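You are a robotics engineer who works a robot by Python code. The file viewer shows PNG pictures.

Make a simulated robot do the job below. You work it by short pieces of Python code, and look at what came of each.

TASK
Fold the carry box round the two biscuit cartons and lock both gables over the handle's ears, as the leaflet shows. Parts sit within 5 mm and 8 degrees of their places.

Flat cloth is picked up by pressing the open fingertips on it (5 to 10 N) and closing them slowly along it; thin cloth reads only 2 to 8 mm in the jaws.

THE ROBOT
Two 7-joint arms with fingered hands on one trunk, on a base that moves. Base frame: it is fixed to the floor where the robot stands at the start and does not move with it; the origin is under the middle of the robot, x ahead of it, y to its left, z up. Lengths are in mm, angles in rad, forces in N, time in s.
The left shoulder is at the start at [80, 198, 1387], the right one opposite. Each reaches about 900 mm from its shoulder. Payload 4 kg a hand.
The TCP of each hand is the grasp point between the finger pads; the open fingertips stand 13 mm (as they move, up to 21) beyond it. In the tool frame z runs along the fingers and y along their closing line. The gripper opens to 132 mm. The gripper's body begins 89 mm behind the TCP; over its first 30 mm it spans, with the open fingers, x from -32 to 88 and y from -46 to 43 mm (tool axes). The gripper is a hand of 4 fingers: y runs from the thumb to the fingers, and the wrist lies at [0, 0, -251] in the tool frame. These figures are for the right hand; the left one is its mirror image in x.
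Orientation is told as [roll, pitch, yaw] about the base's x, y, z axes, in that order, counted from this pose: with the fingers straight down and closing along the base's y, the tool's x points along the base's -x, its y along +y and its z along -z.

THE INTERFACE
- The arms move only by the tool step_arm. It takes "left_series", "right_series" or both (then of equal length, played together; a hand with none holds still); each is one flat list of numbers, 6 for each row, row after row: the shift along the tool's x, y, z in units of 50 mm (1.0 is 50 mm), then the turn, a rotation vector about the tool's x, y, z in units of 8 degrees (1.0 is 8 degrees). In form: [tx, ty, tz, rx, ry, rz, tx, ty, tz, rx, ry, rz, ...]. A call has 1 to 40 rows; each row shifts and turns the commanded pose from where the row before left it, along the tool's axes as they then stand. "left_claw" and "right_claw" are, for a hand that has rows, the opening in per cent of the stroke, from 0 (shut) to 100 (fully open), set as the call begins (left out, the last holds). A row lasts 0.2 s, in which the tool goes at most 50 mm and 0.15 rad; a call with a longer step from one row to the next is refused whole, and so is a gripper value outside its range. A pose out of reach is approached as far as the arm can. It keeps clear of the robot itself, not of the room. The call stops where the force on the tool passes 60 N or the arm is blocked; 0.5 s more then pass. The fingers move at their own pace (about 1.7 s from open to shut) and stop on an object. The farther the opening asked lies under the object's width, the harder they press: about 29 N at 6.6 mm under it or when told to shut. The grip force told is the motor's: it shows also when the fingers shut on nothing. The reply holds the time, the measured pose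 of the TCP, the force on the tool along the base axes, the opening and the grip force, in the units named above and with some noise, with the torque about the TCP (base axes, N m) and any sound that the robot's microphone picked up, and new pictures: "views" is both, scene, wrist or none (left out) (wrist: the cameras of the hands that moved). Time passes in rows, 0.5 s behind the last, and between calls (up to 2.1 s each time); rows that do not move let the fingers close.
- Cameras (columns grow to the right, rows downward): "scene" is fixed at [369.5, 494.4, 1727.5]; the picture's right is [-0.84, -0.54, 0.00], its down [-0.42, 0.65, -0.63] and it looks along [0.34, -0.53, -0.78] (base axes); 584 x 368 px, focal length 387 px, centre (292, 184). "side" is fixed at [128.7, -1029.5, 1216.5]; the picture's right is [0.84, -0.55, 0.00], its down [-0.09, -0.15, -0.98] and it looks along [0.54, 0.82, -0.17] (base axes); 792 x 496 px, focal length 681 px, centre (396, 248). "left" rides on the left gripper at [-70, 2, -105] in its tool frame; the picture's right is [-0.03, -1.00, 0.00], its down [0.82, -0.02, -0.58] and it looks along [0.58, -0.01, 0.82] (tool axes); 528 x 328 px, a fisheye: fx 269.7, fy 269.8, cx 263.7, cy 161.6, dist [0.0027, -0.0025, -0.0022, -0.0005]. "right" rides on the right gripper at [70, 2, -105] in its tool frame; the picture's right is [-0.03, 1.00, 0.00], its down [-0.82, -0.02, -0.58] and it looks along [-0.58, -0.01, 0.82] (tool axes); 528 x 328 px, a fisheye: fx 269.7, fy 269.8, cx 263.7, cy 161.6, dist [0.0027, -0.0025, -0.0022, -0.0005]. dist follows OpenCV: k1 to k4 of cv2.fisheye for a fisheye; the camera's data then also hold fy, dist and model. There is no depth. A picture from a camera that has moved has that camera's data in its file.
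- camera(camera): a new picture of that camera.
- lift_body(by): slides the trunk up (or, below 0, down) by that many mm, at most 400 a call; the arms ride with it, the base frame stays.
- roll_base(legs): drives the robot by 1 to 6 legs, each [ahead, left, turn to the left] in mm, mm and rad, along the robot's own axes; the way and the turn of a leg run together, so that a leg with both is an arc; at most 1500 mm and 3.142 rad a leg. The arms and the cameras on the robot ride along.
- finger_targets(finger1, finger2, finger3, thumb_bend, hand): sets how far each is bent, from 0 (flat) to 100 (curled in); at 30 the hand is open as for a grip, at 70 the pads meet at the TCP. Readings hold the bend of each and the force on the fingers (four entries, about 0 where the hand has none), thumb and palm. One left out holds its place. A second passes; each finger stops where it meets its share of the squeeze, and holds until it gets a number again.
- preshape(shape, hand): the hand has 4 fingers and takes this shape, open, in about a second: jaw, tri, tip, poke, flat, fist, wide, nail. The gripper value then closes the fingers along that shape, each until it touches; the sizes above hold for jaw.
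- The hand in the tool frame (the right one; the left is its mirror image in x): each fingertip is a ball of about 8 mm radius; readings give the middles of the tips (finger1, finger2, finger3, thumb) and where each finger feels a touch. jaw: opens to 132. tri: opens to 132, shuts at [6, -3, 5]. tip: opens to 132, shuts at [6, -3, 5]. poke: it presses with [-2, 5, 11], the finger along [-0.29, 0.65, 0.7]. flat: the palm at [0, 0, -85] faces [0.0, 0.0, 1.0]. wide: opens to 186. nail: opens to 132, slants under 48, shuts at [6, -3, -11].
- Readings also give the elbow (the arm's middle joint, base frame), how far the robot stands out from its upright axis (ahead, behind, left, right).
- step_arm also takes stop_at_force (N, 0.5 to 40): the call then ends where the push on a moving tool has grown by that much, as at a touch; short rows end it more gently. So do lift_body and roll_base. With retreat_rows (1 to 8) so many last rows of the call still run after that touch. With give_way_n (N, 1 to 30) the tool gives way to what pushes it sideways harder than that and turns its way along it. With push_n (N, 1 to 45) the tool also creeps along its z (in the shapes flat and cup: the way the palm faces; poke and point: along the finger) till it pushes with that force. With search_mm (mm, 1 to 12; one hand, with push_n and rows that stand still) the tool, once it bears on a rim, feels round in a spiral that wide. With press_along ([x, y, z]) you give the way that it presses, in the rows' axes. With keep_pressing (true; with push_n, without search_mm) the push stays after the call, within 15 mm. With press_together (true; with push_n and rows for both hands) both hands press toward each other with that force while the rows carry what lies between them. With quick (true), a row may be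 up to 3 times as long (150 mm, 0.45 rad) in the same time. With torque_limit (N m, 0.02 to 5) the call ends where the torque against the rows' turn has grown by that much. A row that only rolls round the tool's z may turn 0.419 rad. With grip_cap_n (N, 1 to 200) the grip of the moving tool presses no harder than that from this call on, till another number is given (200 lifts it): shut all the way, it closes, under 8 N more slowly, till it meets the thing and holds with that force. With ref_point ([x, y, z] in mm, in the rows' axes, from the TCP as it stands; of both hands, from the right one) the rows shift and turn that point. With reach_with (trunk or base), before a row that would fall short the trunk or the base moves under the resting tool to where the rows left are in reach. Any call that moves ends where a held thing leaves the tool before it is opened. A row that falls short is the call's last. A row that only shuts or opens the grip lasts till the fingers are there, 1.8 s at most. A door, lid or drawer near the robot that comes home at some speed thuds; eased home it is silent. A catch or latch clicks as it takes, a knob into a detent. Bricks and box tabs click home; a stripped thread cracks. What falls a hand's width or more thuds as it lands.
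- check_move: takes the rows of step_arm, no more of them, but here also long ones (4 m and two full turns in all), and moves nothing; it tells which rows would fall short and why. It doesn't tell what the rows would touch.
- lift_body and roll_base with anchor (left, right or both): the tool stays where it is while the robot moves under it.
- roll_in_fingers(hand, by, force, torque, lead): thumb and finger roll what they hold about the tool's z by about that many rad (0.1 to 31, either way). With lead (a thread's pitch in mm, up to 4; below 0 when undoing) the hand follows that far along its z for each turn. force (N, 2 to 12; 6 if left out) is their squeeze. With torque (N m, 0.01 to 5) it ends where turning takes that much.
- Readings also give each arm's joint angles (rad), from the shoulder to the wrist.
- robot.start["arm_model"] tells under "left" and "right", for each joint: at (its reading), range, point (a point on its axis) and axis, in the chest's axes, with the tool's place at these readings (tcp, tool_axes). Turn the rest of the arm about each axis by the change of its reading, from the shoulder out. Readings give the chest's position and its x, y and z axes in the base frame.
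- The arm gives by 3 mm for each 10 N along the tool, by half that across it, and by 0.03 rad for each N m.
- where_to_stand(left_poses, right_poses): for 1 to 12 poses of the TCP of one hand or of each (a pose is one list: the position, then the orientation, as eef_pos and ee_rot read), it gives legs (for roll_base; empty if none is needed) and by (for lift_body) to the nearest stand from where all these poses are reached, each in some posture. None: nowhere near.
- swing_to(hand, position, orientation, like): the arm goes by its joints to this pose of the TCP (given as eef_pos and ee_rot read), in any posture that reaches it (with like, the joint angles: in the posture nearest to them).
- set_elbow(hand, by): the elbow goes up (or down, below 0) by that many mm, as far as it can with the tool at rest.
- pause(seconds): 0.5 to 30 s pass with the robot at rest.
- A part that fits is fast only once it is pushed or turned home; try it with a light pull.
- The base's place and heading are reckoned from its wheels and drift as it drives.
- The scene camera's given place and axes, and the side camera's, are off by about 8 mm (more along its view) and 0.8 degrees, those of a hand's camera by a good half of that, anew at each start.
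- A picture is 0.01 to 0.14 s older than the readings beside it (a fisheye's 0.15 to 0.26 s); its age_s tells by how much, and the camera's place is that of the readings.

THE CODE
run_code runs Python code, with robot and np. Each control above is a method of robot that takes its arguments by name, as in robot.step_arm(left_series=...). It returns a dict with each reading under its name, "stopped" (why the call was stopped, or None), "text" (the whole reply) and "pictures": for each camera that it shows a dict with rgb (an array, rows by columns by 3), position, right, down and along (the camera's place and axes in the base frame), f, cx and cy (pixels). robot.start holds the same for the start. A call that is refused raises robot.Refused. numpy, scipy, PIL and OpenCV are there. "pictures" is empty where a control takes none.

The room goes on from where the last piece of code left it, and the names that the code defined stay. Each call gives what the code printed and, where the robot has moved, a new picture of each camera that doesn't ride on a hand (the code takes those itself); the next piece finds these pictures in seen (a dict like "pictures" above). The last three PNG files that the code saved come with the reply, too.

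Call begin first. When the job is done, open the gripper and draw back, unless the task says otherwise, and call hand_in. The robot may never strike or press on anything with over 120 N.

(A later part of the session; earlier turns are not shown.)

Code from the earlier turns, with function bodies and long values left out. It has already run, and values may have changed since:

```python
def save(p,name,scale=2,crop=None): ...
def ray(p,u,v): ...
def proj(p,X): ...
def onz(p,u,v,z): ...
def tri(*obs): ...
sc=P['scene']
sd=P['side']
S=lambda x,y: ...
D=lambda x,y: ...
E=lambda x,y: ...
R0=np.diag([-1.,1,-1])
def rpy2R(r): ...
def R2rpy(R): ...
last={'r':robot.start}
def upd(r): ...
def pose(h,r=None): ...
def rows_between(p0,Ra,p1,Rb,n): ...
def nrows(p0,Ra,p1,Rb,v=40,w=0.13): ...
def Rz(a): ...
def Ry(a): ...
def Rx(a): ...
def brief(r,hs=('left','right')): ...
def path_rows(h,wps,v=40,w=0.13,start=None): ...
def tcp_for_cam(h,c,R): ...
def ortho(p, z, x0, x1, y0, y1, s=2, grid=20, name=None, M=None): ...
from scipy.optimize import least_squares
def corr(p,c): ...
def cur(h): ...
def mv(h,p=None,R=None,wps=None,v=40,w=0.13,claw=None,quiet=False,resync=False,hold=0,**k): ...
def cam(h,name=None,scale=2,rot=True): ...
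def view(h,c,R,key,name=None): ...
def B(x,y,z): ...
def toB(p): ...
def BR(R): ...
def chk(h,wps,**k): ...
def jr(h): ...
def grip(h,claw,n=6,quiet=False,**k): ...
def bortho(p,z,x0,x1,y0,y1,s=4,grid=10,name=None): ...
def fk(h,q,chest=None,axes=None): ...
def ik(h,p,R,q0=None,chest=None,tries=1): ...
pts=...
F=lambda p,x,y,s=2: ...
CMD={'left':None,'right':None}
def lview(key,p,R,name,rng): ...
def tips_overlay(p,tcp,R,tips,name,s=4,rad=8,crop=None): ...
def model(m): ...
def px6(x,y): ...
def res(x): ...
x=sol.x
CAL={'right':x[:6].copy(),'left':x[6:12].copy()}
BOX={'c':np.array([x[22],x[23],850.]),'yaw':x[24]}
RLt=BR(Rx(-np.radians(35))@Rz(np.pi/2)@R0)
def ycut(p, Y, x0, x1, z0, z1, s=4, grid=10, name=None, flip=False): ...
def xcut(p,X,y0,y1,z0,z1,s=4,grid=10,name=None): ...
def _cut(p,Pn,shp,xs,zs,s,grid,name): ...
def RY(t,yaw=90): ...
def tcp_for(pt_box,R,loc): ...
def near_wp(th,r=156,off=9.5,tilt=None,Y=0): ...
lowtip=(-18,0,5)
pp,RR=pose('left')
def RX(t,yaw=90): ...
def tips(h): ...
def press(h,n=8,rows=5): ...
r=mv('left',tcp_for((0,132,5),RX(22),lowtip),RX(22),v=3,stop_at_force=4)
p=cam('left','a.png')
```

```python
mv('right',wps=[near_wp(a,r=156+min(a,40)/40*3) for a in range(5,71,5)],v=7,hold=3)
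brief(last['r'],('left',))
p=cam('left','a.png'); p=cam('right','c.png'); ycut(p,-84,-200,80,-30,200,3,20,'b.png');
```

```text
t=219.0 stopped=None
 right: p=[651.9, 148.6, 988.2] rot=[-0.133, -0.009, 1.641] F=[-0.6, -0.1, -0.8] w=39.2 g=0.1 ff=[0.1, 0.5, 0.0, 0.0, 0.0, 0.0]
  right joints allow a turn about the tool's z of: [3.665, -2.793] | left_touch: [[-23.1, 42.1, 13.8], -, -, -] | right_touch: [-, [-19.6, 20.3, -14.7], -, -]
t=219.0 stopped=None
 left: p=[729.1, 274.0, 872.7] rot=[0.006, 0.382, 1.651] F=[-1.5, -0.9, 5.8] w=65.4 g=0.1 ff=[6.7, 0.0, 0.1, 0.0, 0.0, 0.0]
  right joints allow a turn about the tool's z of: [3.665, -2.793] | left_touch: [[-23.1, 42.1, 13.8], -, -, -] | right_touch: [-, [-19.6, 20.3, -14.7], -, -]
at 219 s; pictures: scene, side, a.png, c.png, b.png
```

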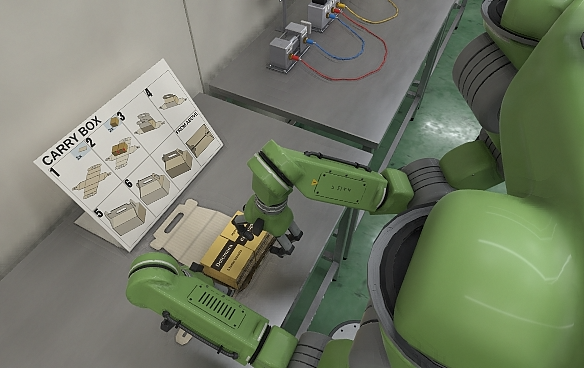

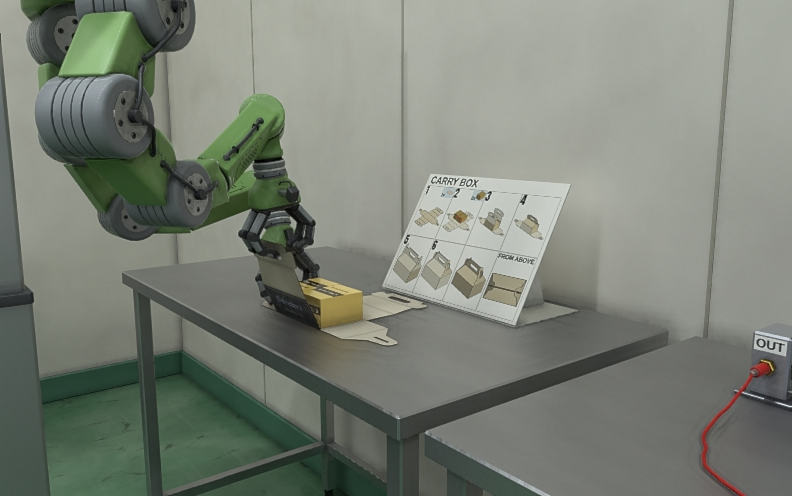

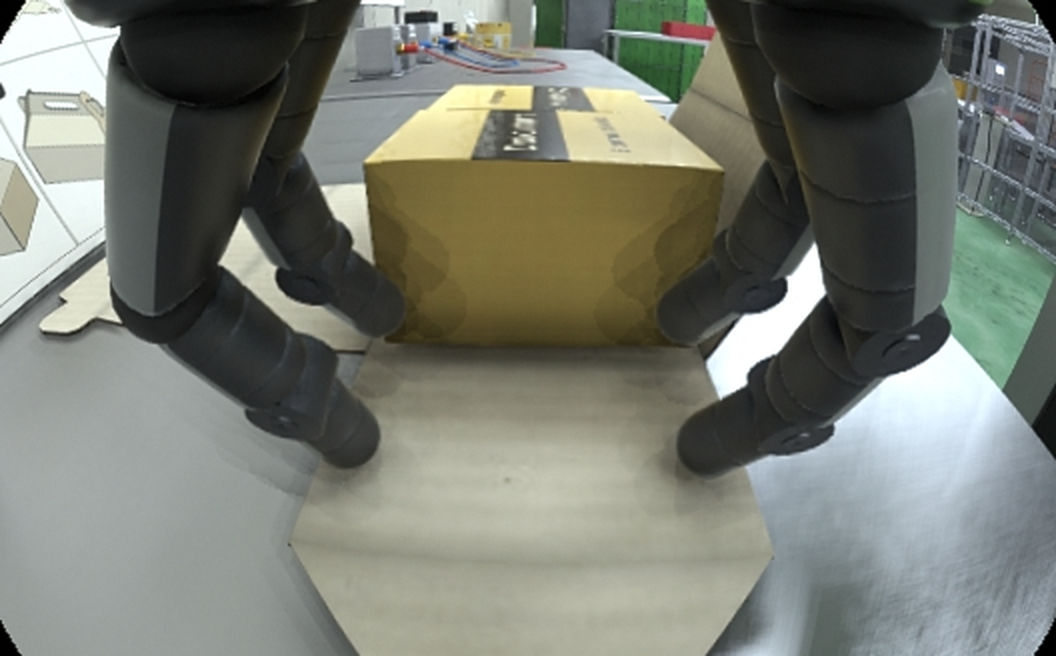

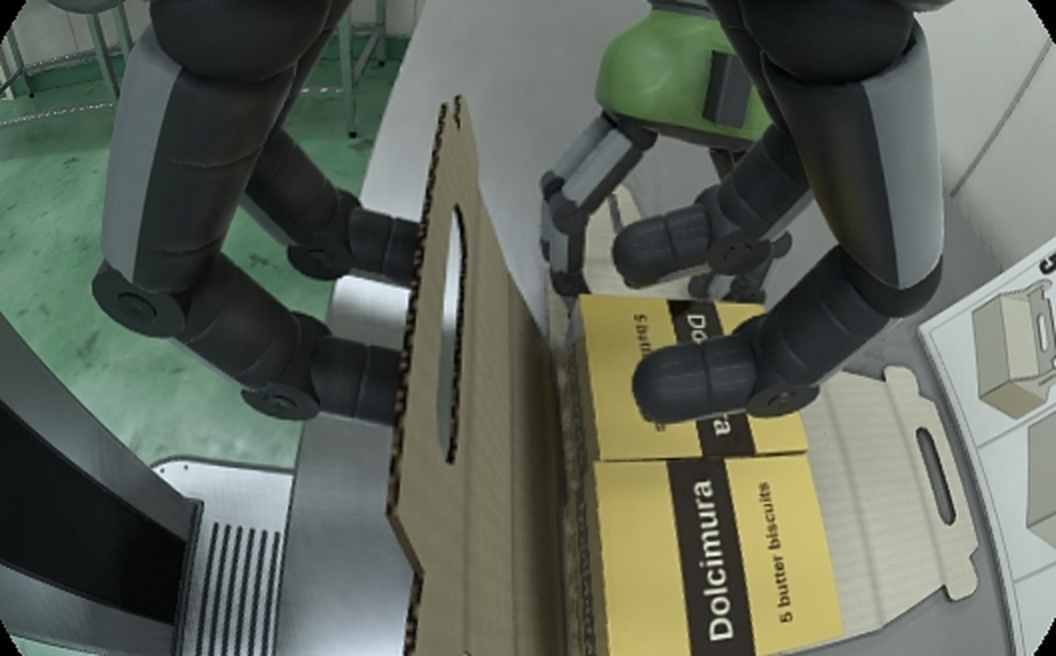

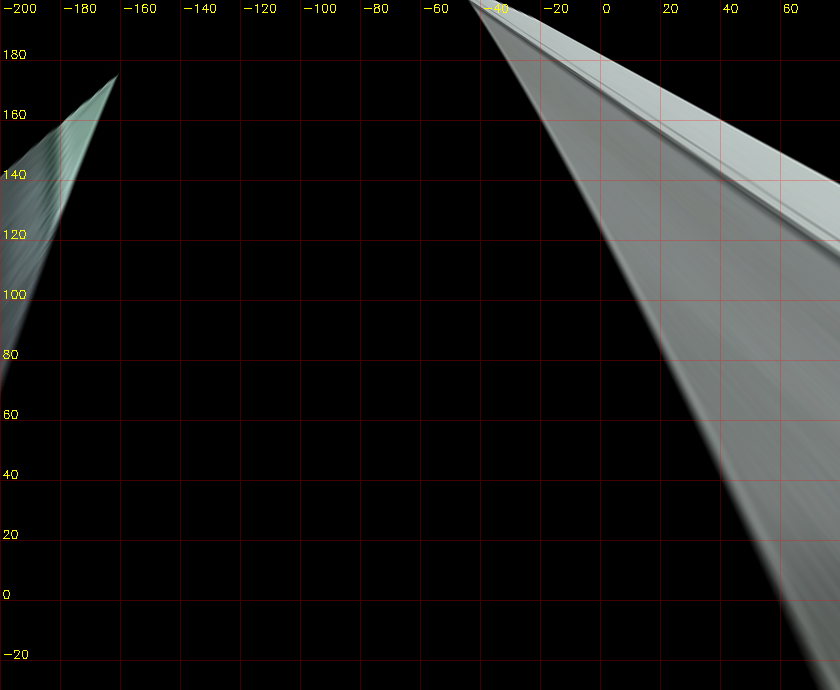

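```python
M_=model(x[12:19]) if len(x)==26 else None
def fitcam(p,obs):
    def f(c): 
        q=corr(p,c); return np.r_[np.concatenate([proj(q,W)[0]-np.array(u) for W,u in obs]),c[:3]/np.array([8,8,14])*0.5,c[3:]/0.014*0.5]
    s=least_squares(f,np.zeros(6),x_scale='jac'); print(s.x[:3],np.degrees(s.x[3:]).round(2).tolist(),np.std(s.fun)); return s.x
nm={'floor far right':'FFR','floor near right':'FNR','floor near left':'FNL','floor far left':'FFL','near eave R':'ENR','near eave L':'ENL','far eave R':'EFR','far eave L':'EFL'}
W={k:B(*M_[v],2.2) for k,v in nm.items()}
W.update({'c1 top near left':[695,-210,908],'c1 top near right':[708.5,-287.5,908],'c1 top far right':[802,-271.5,908],'c1 top far left':[788.5,-194.3,908],'c2 a':[1036,-166,908],'c2 b':[1058,-259,908],'c2 c':[1134.5,-241,908],'leaf br':[1006,-122,850]})
CAL['scene']=fitcam(sc,[(W[k],pts[k][0][1:]) for k in W]) if False else None
PT={'floor far right':(S(877,722),D(707,283)),'floor near right':(S(1018,787),D(522,321)),'floor near left':(S(874,1014),D(350,245)),'floor far left':(S(725,934),D(527,213)),
'near eave R':(S(1108,832),D(388,346)),'near eave L':(S(979,1060),D(232,268)),'far eave R':(S(792,685),D(810,260)),'far eave L':(S(640,882),D(645,193)),'leaf br':(S(815,420),E(545,308)),
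'c1 top near left':(S(1220,452),E(103,352)),'c1 top near right':(S(1261,384),E(258,400)),'c1 top far right':(S(1140,351),E(426,345)),'c1 top far left':(S(1099,421),E(272,302)),
'c2 a':(S(812,320),E(656,203)),'c2 b':(S(857,240),E(848,241)),'c2 c':(S(770,222),E(932,207))}
CAL['scene']=fitcam(sc,[(W[k],PT[k][0][1:]) for k in W]); CAL['side']=fitcam(sd,[(W[k],PT[k][1][1:]) for k in W])
def sidecut(name,Y=-84,rng=(-230,230,-20,220),s=2.5):
    p=cam('side'); ycut(p,Y,*rng,s,20,name); return p
sidecut('a.png')
mv('right',wps=[near_wp(a,r=158) for a in range(75,91,5)]+[near_wp(95,r=156),near_wp(100,r=153)],v=7,hold=3)
sidecut('b.png'); cam('right','c.png');
```

```text
[ -1.6 -10.9  16.5] [-0.66, 0.77, 0.91] 0.5743515641134382
[ 9.2 -4.5 -6.6] [0.07, 0.19, 0.32] 0.7716148961887828
t=222.1 stopped=None
 right: p=[732.0, 153.5, 990.3] rot=[0.004, -0.004, 1.642] F=[-0.4, -0.6, -1.8] w=40.2 g=0.0 ff=[0.8, 0.9, 0.0, 0.0, 0.0, 0.1]
  right joints allow a turn about the tool's z of: [3.84, -2.618] | left_touch: [[-22.7, 42.1, 14.3], -, -, -] | right_touch: [[17.0, 23.8, -16.2], [-17.5, 24.3, -15.9], -, -]
at 222 s; pictures: scene, side, a.png, b.png, c.png
```

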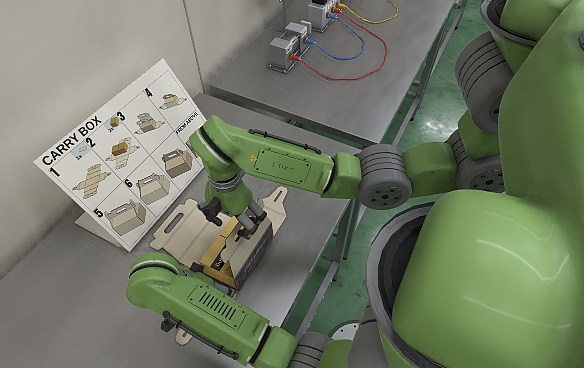

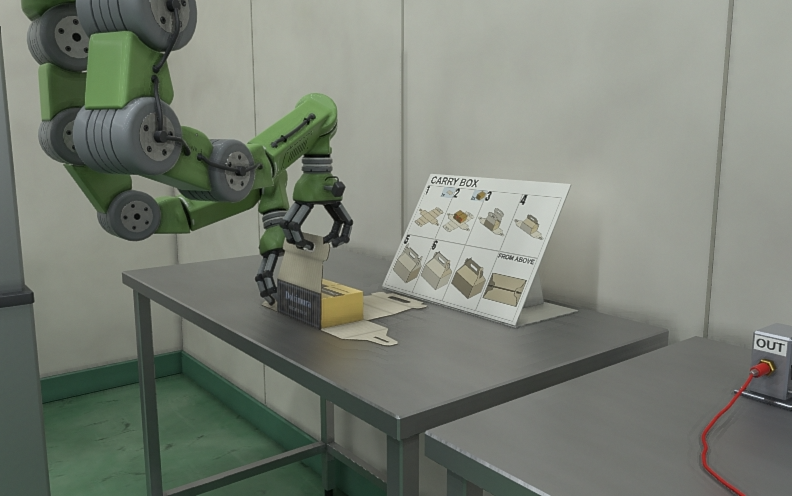

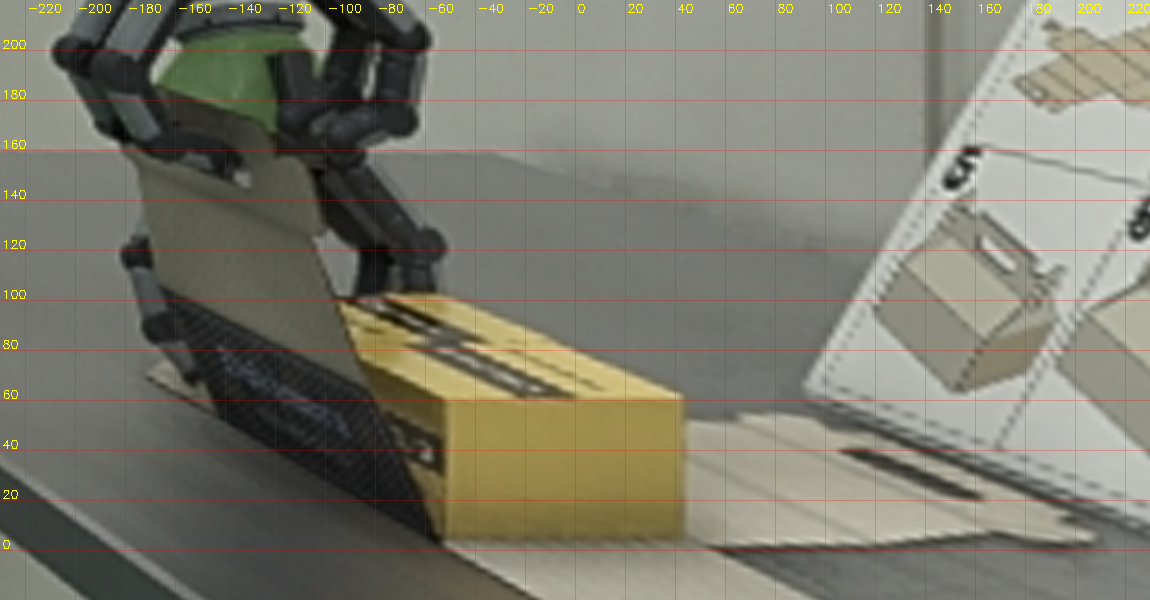

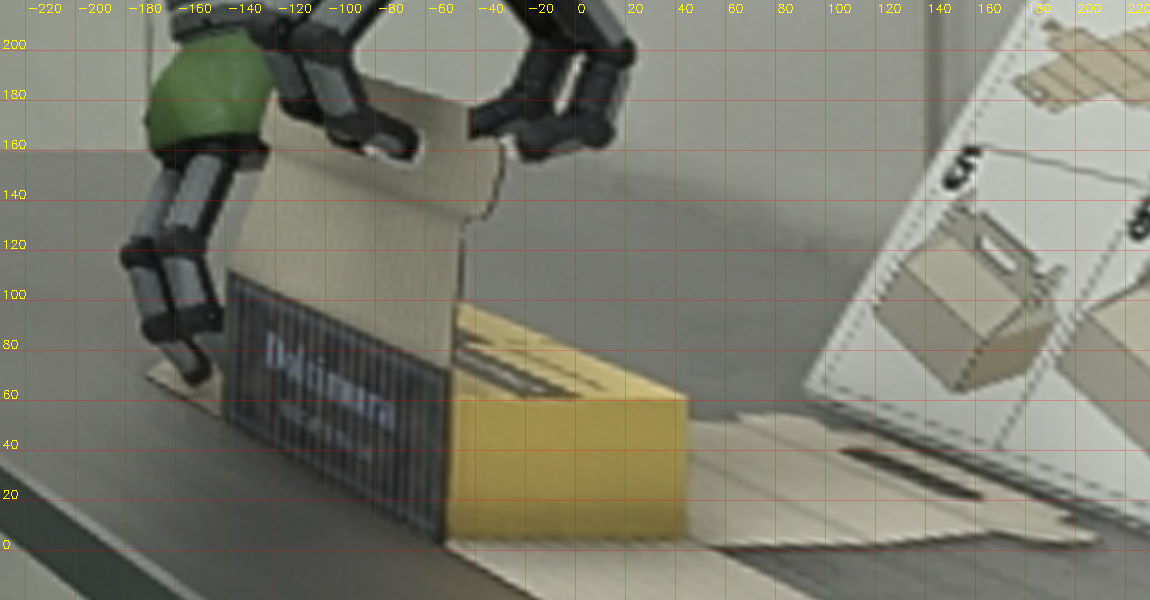

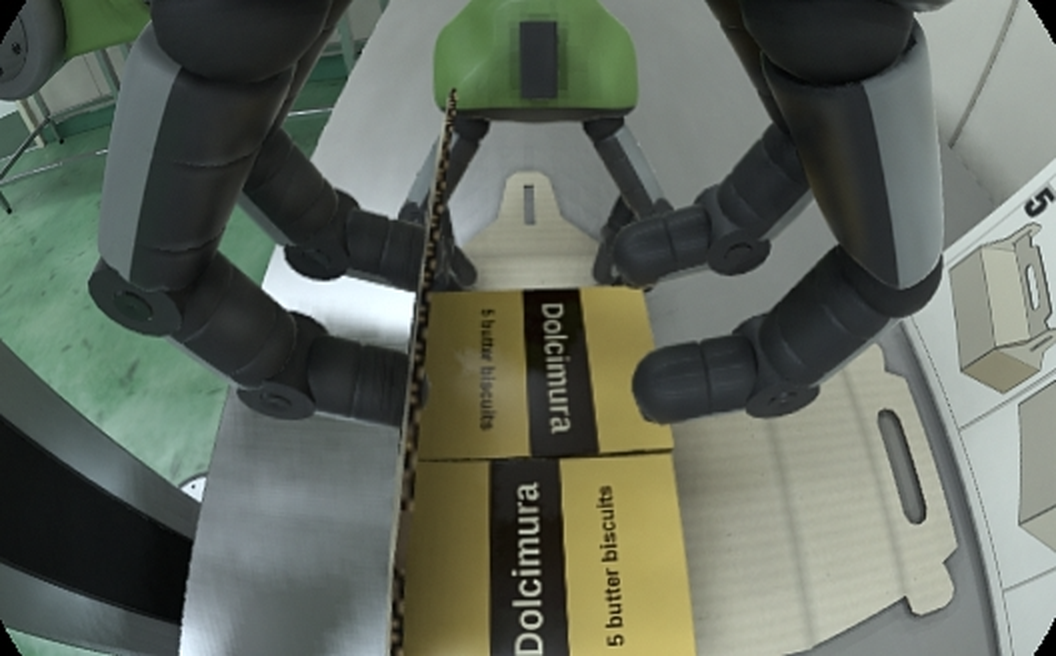

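```python
mv('right',wps=[near_wp(95,r=155)]+[near_wp(a,r=156) for a in range(90,69,-5)],v=7,hold=3)
sidecut('a.png')
mv('right',wps=[near_wp(a,r=156) for a in range(65,49,-5)],v=7,hold=5)
sidecut('b.png'); cam('right','c.png');
```

```text
t=225.3 stopped=None
 right: p=[655.2, 148.0, 985.8] rot=[-0.136, -0.005, 1.643] F=[-0.6, 0.4, -0.2] w=39.6 g=0.1 ff=[0.0, 0.3, 0.0, 0.1, 0.0, 0.0]
  right joints allow a turn about the tool's z of: [3.665, -2.793] | left_touch: [[-22.9, 41.9, 13.9], -, -, -]
t=228.0 stopped=None
 right: p=[609.1, 145.0, 960.4] rot=[-0.271, -0.006, 1.639] F=[0.3, -0.4, -0.3] w=39.6 g=0.0 ff=[0.1, 0.0, 0.1, 0.1, 0.0, 0.1]
  right joints allow a turn about the tool's z of: [3.491, -3.142] | left_touch: [[-22.9, 41.7, 13.9], -, -, -]
at 228 s; pictures: scene, side, a.png, b.png, c.png
```

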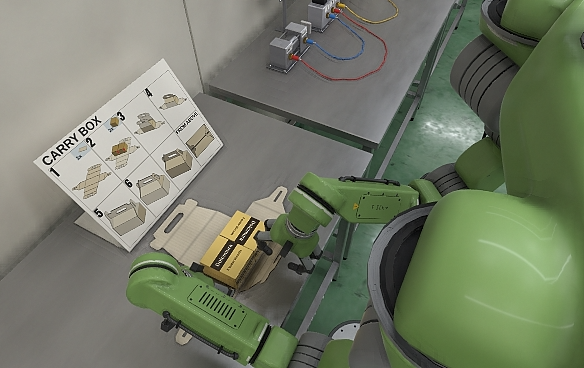

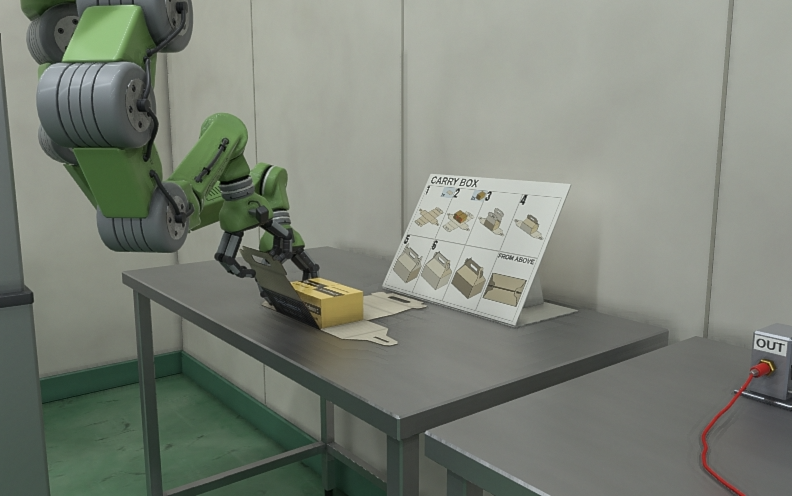

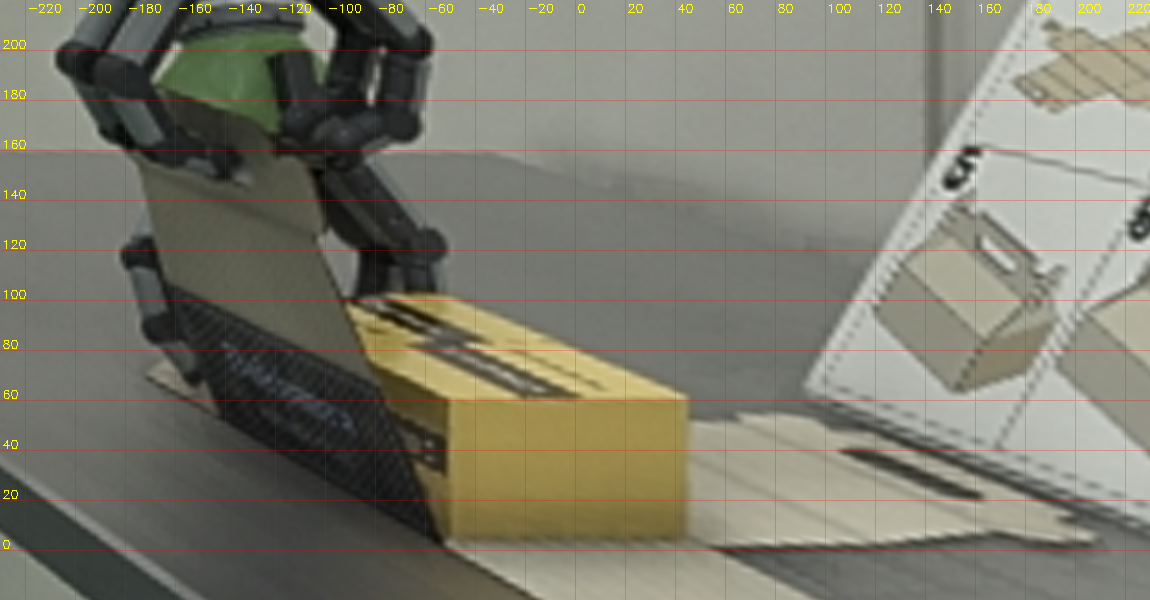

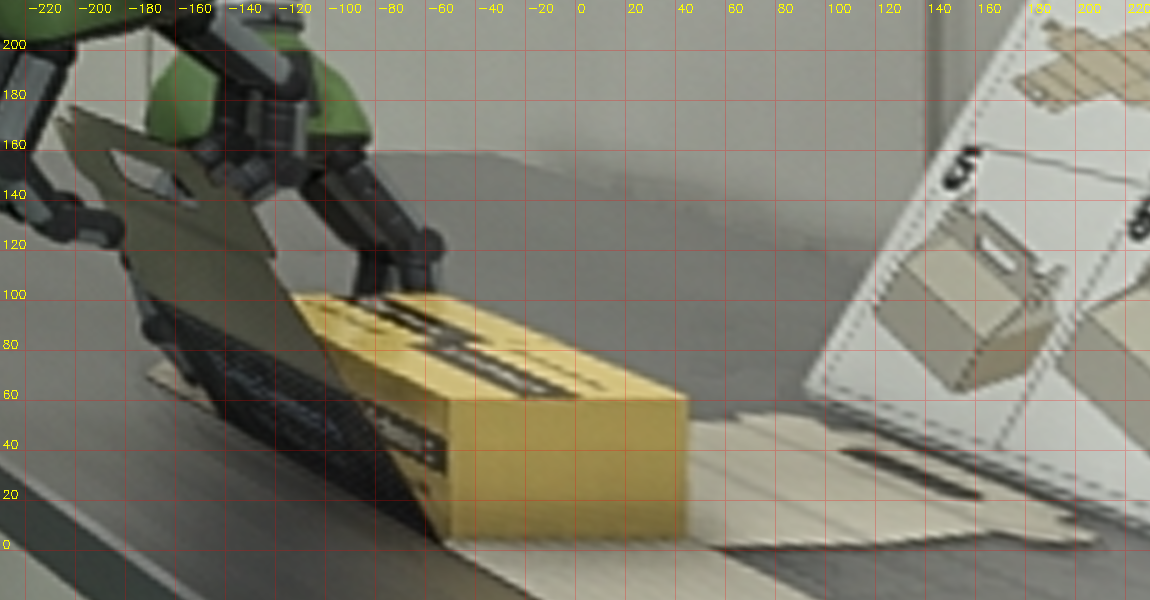

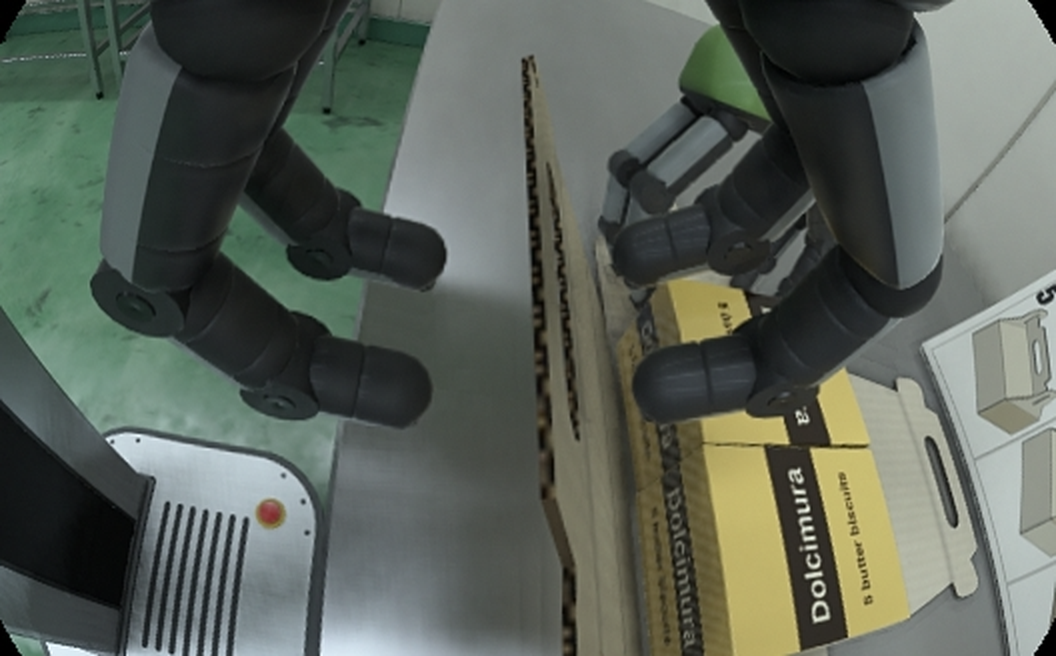

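```python
p0,Rq=cur('right')
mv('right',wps=[(p0+BR(np.eye(3))@np.array([-22,0,60]),Rq),(B(-60,-40,220),RY(0))],v=12,w=0.06,hold=1)
p0,Rq=pose('left')
Rn=BR(Ry(np.radians(1.0)))@Rz(-BOX['yaw'])@Rq
mv('left',p0+[0,0,0.3],Rn,v=2,hold=1,resync=True); press('left',8,6); tips('left')
```

```text
t=231.5 stopped=None
 right: p=[664.8, 113.8, 1056.4] rot=[-0.043, -0.007, 1.639] F=[-0.2, -0.6, 1.0] w=39.6 g=0.1 ff=[0.0, 0.1, 0.0, 0.0, 0.0, 0.1]
  right hand out of reach, approached as far as the arm can: row 15 (row 15: joint 3, 6 at its end (1 is at the shoulder); short by 9.0 mm and 0.017 rad) | right joints allow a turn about the tool's z of: [3.665, -2.094] | left_touch: [[-22.8, 43.5, 15.9], -, -, -]
t=232.0 stopped=None
 left: p=[729.6, 275.5, 873.8] rot=[0.017, 0.382, 1.658] F=[-0.5, -1.0, 4.9] w=65.4 g=0.1 ff=[1.8, 0.0, 0.0, 0.0, 2.9, 0.0]
  left joints allow a turn about the tool's z of: [2.269, -3.665] | left_touch: [[-23.0, 41.6, 15.6], -, -, [-22.6, -45.7, 14.2]]
t=233.4 stopped=None
 left: p=[729.7, 272.9, 874.1] rot=[0.011, 0.38, 1.655] F=[0.5, -0.4, 9.2] w=65.7 g=0.1 ff=[2.4, 0.0, 0.0, 0.0, 5.5, 0.0]
  left joints allow a turn about the tool's z of: [2.269, -3.665] | left_touch: [[-23.0, 42.1, 14.0], -, -, [-22.7, -46.2, 14.1]]
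  tips [[-40.6, 131.1, 13.4], [-39.4, 96.7, 25.4], [40.9, 96.9, 24.9], [42.0, 130.5, 10.5]]
at 233 s; pictures: scene, side
```

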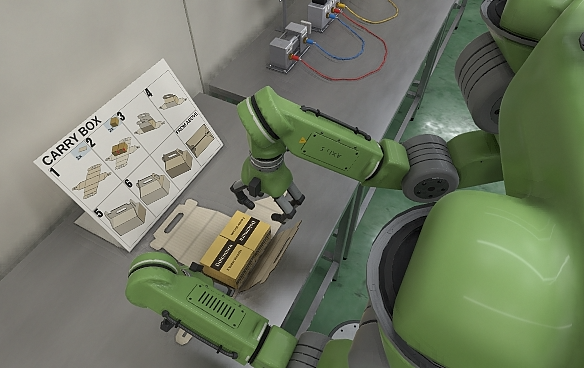

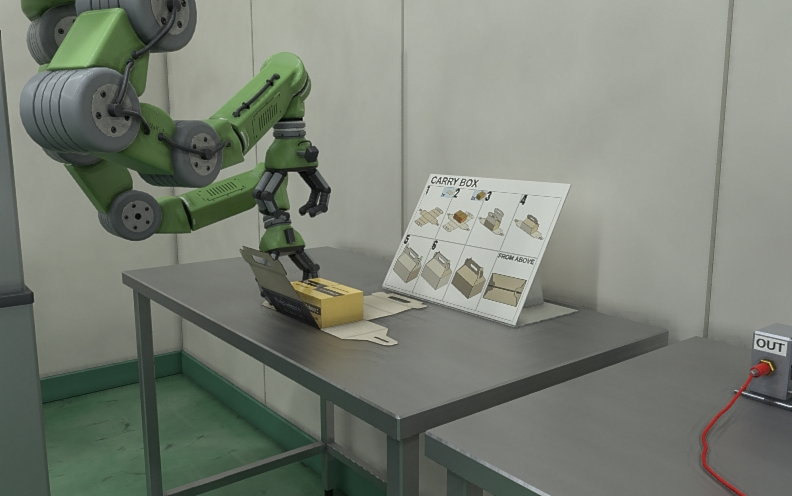

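```python
p0,Rq=pose('left')
r=mv('left',p0+BR(np.eye(3))@np.array([-45,0,0]),Rq,v=3,resync=True,push_n=8,press_along=(Rq.T@np.array([0,0,-1.])).tolist(),keep_pressing=True); tips('left'); jr('left')
mv('right',B(60,-40,150),RY(0),v=15,hold=2); jr('right')
p=cam('right','a.png'); bortho(p,2,-120,260,-120,240,3,20,'b.png');
```

```text
t=236.9 stopped=None
 left: p=[684.9, 271.6, 872.8] rot=[-0.001, 0.382, 1.65] F=[2.4, 1.7, 6.3] w=64.5 g=0.1 ff=[0.1, 0.0, 0.0, 0.1, 6.8, 0.0]
  left joints allow a turn about the tool's z of: [2.269, -3.84] | left_touch: [-, -, -, [-23.2, -44.1, 13.7]]
  tips [[-86.1, 132.1, 10.8], [-84.1, 98.9, 23.7], [-3.8, 99.0, 24.1], [-4.0, 134.2, 10.9]]
   q [0.038, -0.162, 0.374, 1.651, 2.663, 2.349, -0.794] elbow [377.0, 331.4, 1054.1] chest [269.1, 124.5, 1376.2]
t=240.4 stopped=None
 right: p=[800.9, 123.4, 1001.3] rot=[-0.003, 0.001, 1.649] F=[-0.1, -0.6, 0.4] w=39.6 g=0.0 ff=[0.0, 0.0, 0.0, 0.0, 0.1, 0.0]
  right joints allow a turn about the tool's z of: [3.84, -2.618] | left_touch: [-, -, -, [-22.9, -44.8, 13.0]]
   q [-0.339, 0.061, 1.094, 0.789, 2.142, 2.52, -0.668] elbow [528.2, 3.0, 1174.2] chest [269.8, 125.0, 1378.6]
at 240 s; pictures: scene, side, a.png, b.png
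```

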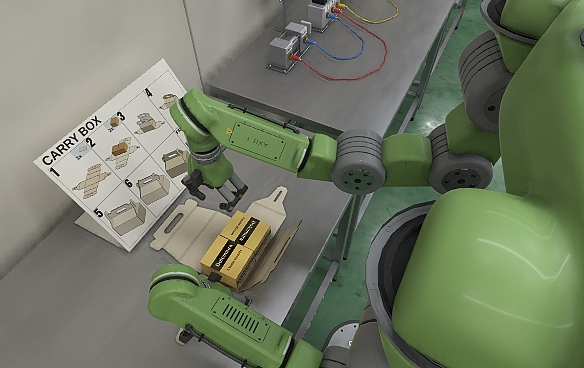

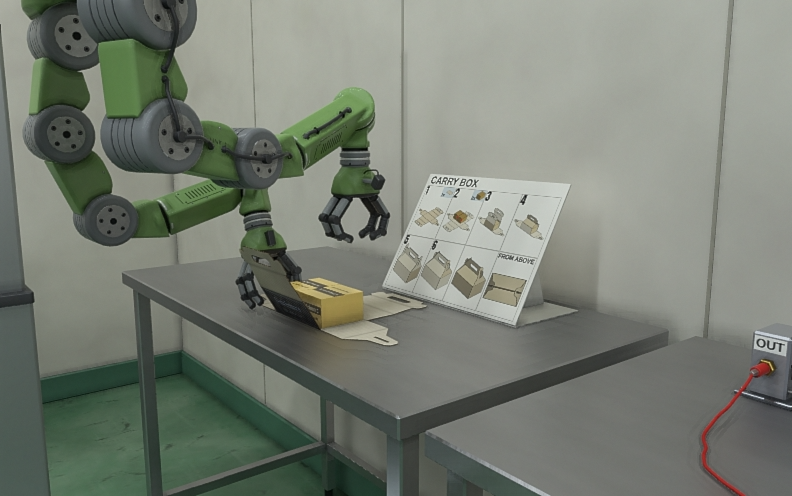

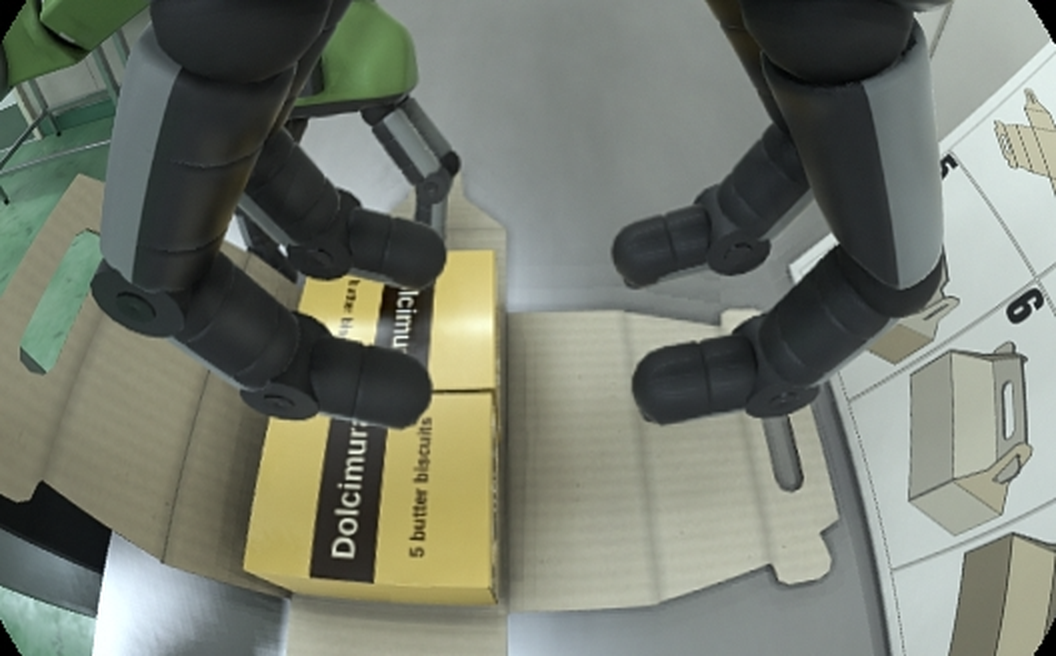

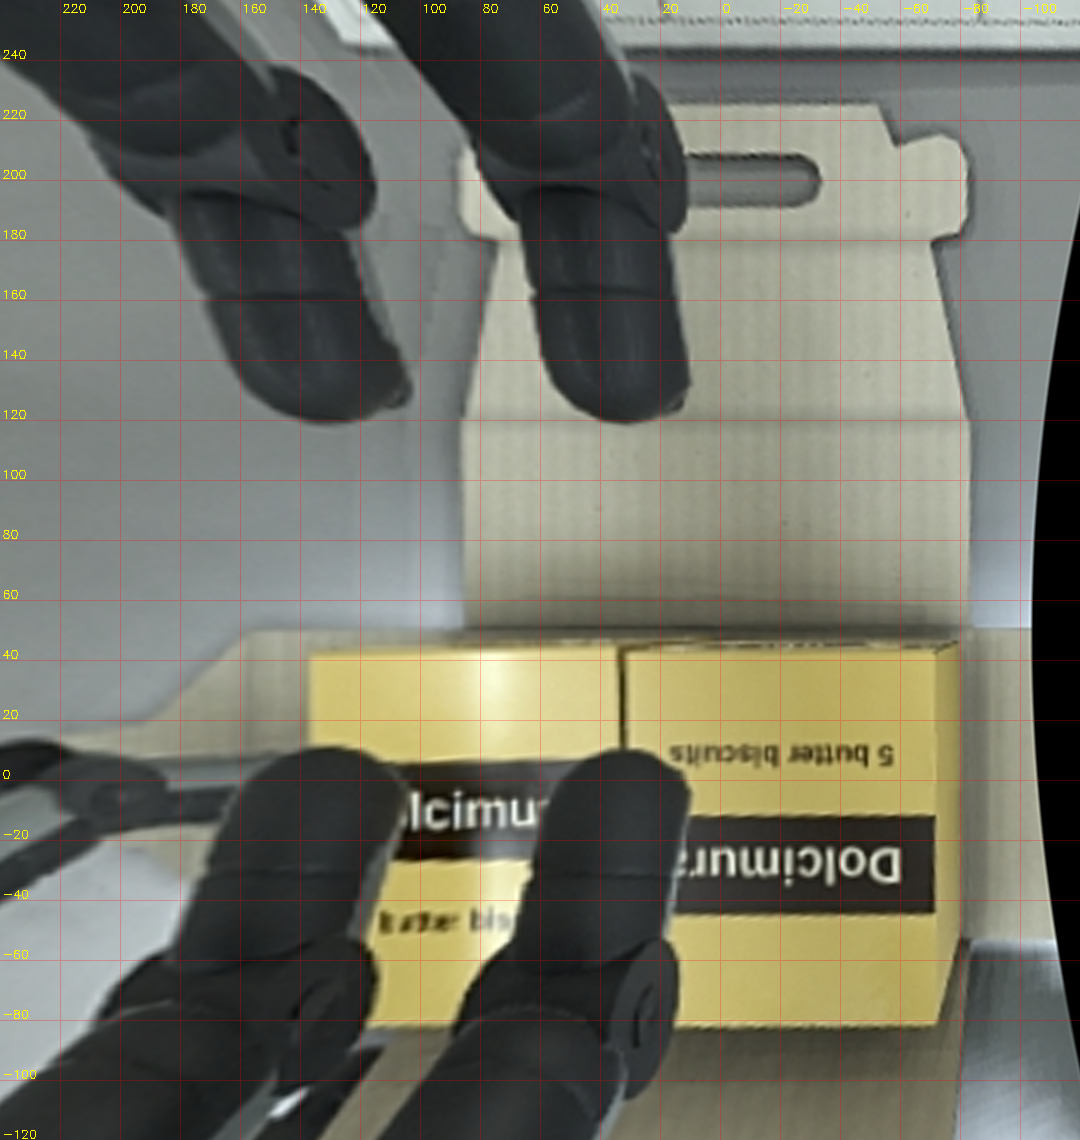

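```python
mv('left',tcp_for((0,150,60),RX(22),lowtip),RX(22),v=6,hold=1,resync=True,quiet=True)
mv('right',B(140,0,90),RY(0),v=12,hold=1); jr('right')
r=upd(robot.lift_body(by=-120,anchor='both')); CMD={'left':None,'right':None}; brief(r); jr('right'); jr('left')
chk('right',[(B(172,0,0),RY(0))])
p=cam('right','a.png'); bortho(p,2,100,270,-100,100,5,10,'b.png');
```

```text
t=245.5 stopped=None
 right: p=[878.3, 170.6, 940.9] rot=[-0.001, 0.001, 1.649] F=[-0.9, -0.7, -0.1] w=39.6 g=0.0 ff=[0.0, 0.1, 0.1, 0.0, 0.1, 0.0]
  right joints allow a turn about the tool's z of: [3.316, -2.793]
   q [-0.36, 0.583, 0.492, 0.606, 2.443, 2.065, -0.344] elbow [595.2, 41.0, 1197.8] chest [271.3, 125.2, 1385.0]
t=248.1 stopped=None
 left: p=[725.4, 291.3, 919.2] rot=[0.016, 0.385, 1.642] F=[0.4, 0.2, -0.3] w=65.8 g=0.1 ff=[0.0, 0.0, 0.0, 0.0, 0.0, 0.0]
 right: p=[878.6, 170.6, 942.3] rot=[-0.003, 0.001, 1.649] F=[-0.1, -0.3, -0.7] w=39.6 g=0.0 ff=[0.0, 0.0, 0.1, 0.0, 0.0, 0.1]
  right hand out of reach, approached as far as the arm can: row 1
   q [-0.36, 0.583, 0.527, 0.684, 2.339, 2.239, -0.449] elbow [597.1, 40.3, 1165.6] chest [271.4, 124.9, 1346.0]
   q [0.079, -0.049, 0.536, 1.555, 2.33, 2.806, -1.126] elbow [437.9, 340.5, 1048.2] chest [271.4, 124.9, 1346.0]
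every row is in reach
right fingertips at the last pose, as now bent (base frame): [[883.0, 149.0, 861.0], [880.0, 185.0, 861.0], [936.0, 189.0, 862.0], [938.0, 153.0, 861.0]]
at 248 s; pictures: scene, side, a.png, b.png
```

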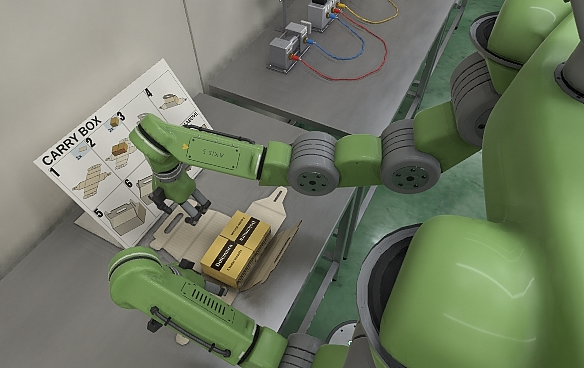

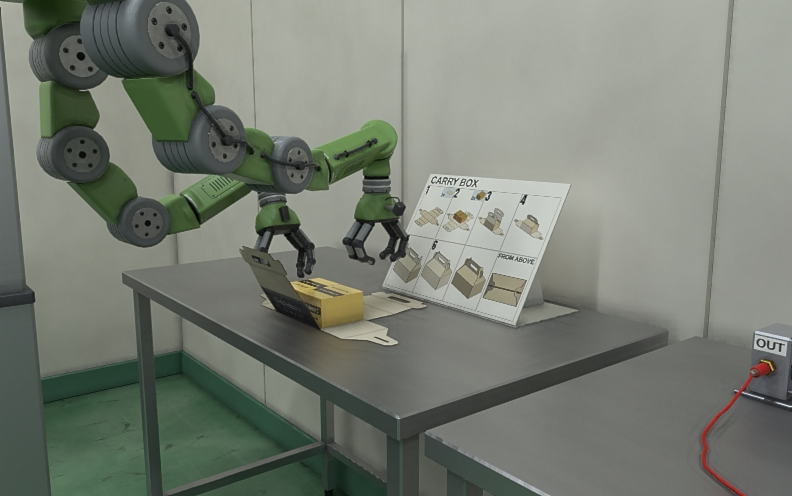

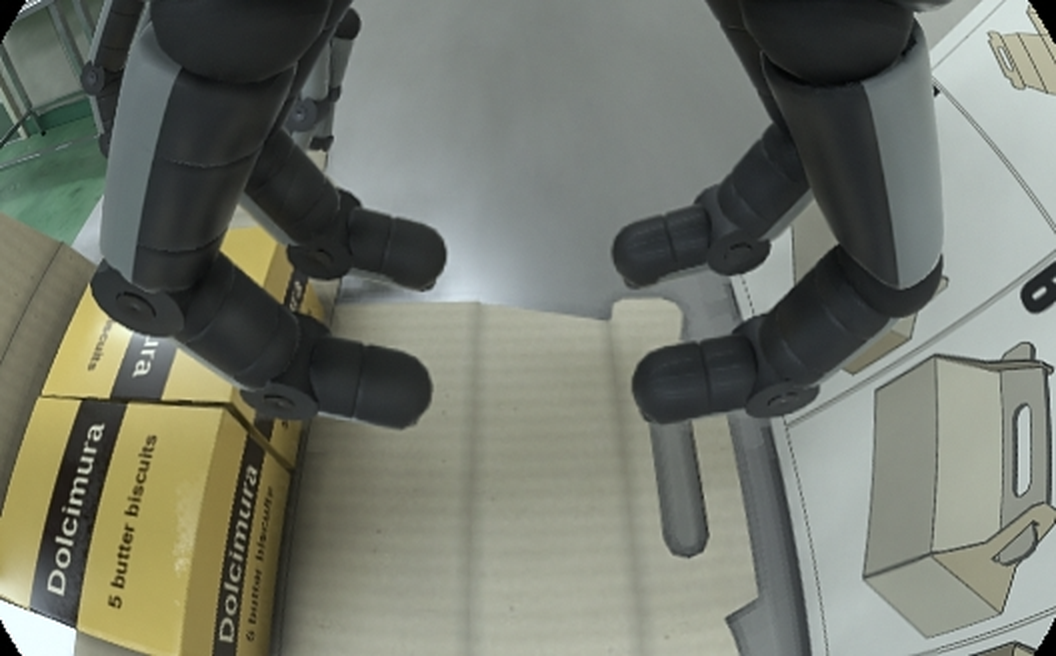

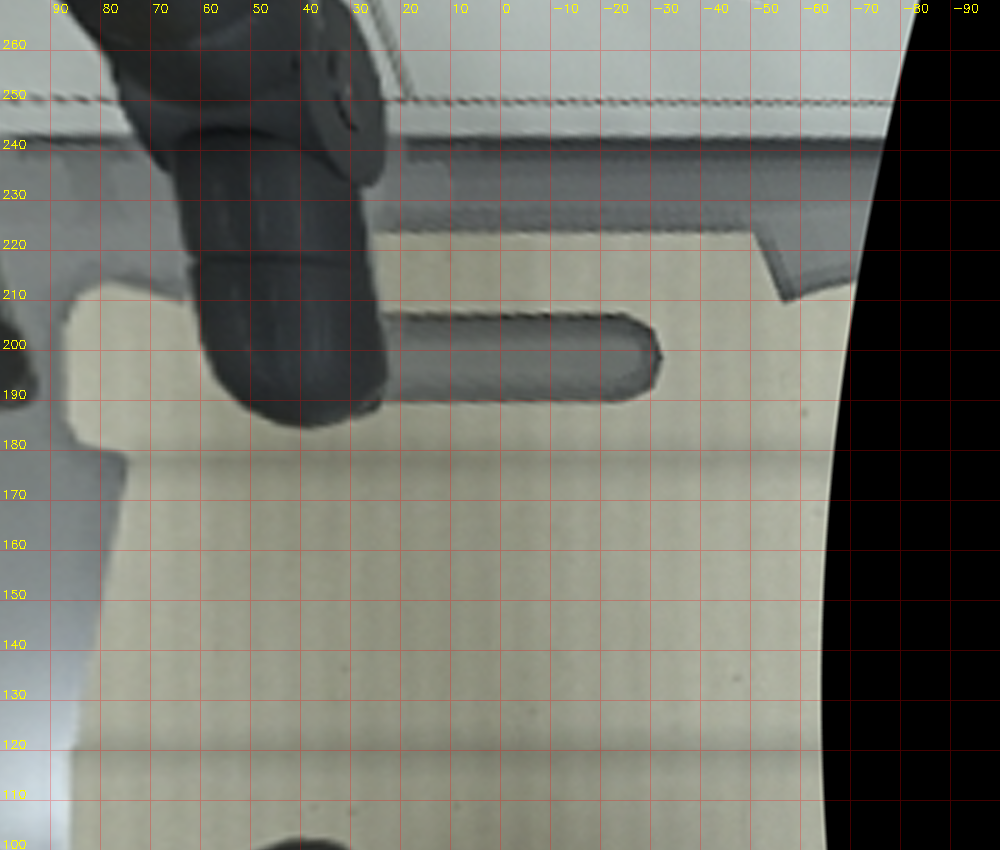

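```python
farn=(0,-28,-11)
Rk=RY(-4)
mv('right',tcp_for((198.5,2,30),Rk,farn),Rk,v=6,hold=2,stop_at_force=3); tips('right'); jr('right')
r=mv('right',tcp_for((198.5,2,6),Rk,farn),Rk,v=1.5,stop_at_force=2); tips('right')
p=cam('right','a.png'); cam('left','c.png'); sidecut('b.png',Y=0,rng=(100,300,-30,110),s=5)
```

```text
t=252.1 stopped=None
 right: p=[906.8, 172.0, 871.6] rot=[0.07, 0.0, 1.64] F=[0.3, -0.8, 0.4] w=39.6 g=0.0 ff=[0.0, 0.0, 0.1, 0.0, 0.0, 0.1]
  right joints allow a turn about the tool's z of: [0.0, 0.0]
  tips [[142.2, -15.7, 34.6], [142.4, 20.2, 34.4], [197.9, 19.6, 31.1], [198.4, -16.0, 30.4]]
   q [-0.333, 1.147, -0.091, 0.3, 2.644, 1.7, -0.185] elbow [651.9, 61.2, 1226.9] chest [272.4, 125.0, 1345.2]
t=252.7 stopped=None
 right: p=[907.0, 172.1, 871.7] rot=[0.07, 0.0, 1.64] F=[0.2, -1.0, 0.1] w=39.6 g=0.1 ff=[0.0, 0.0, 0.0, 0.0, 0.1, 0.1]
  right hand out of reach, approached as far as the arm can: row 1 (row 1: the arm is stretched; short by 3.0 mm and 0.0 rad) | right joints allow a turn about the tool's z of: [3.142, -2.793]
  tips [[142.4, -15.6, 34.7], [142.6, 20.3, 34.5], [198.1, 19.7, 31.2], [198.6, -15.9, 30.5]]
at 253 s; pictures: scene, side, a.png, c.png, b.png
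```

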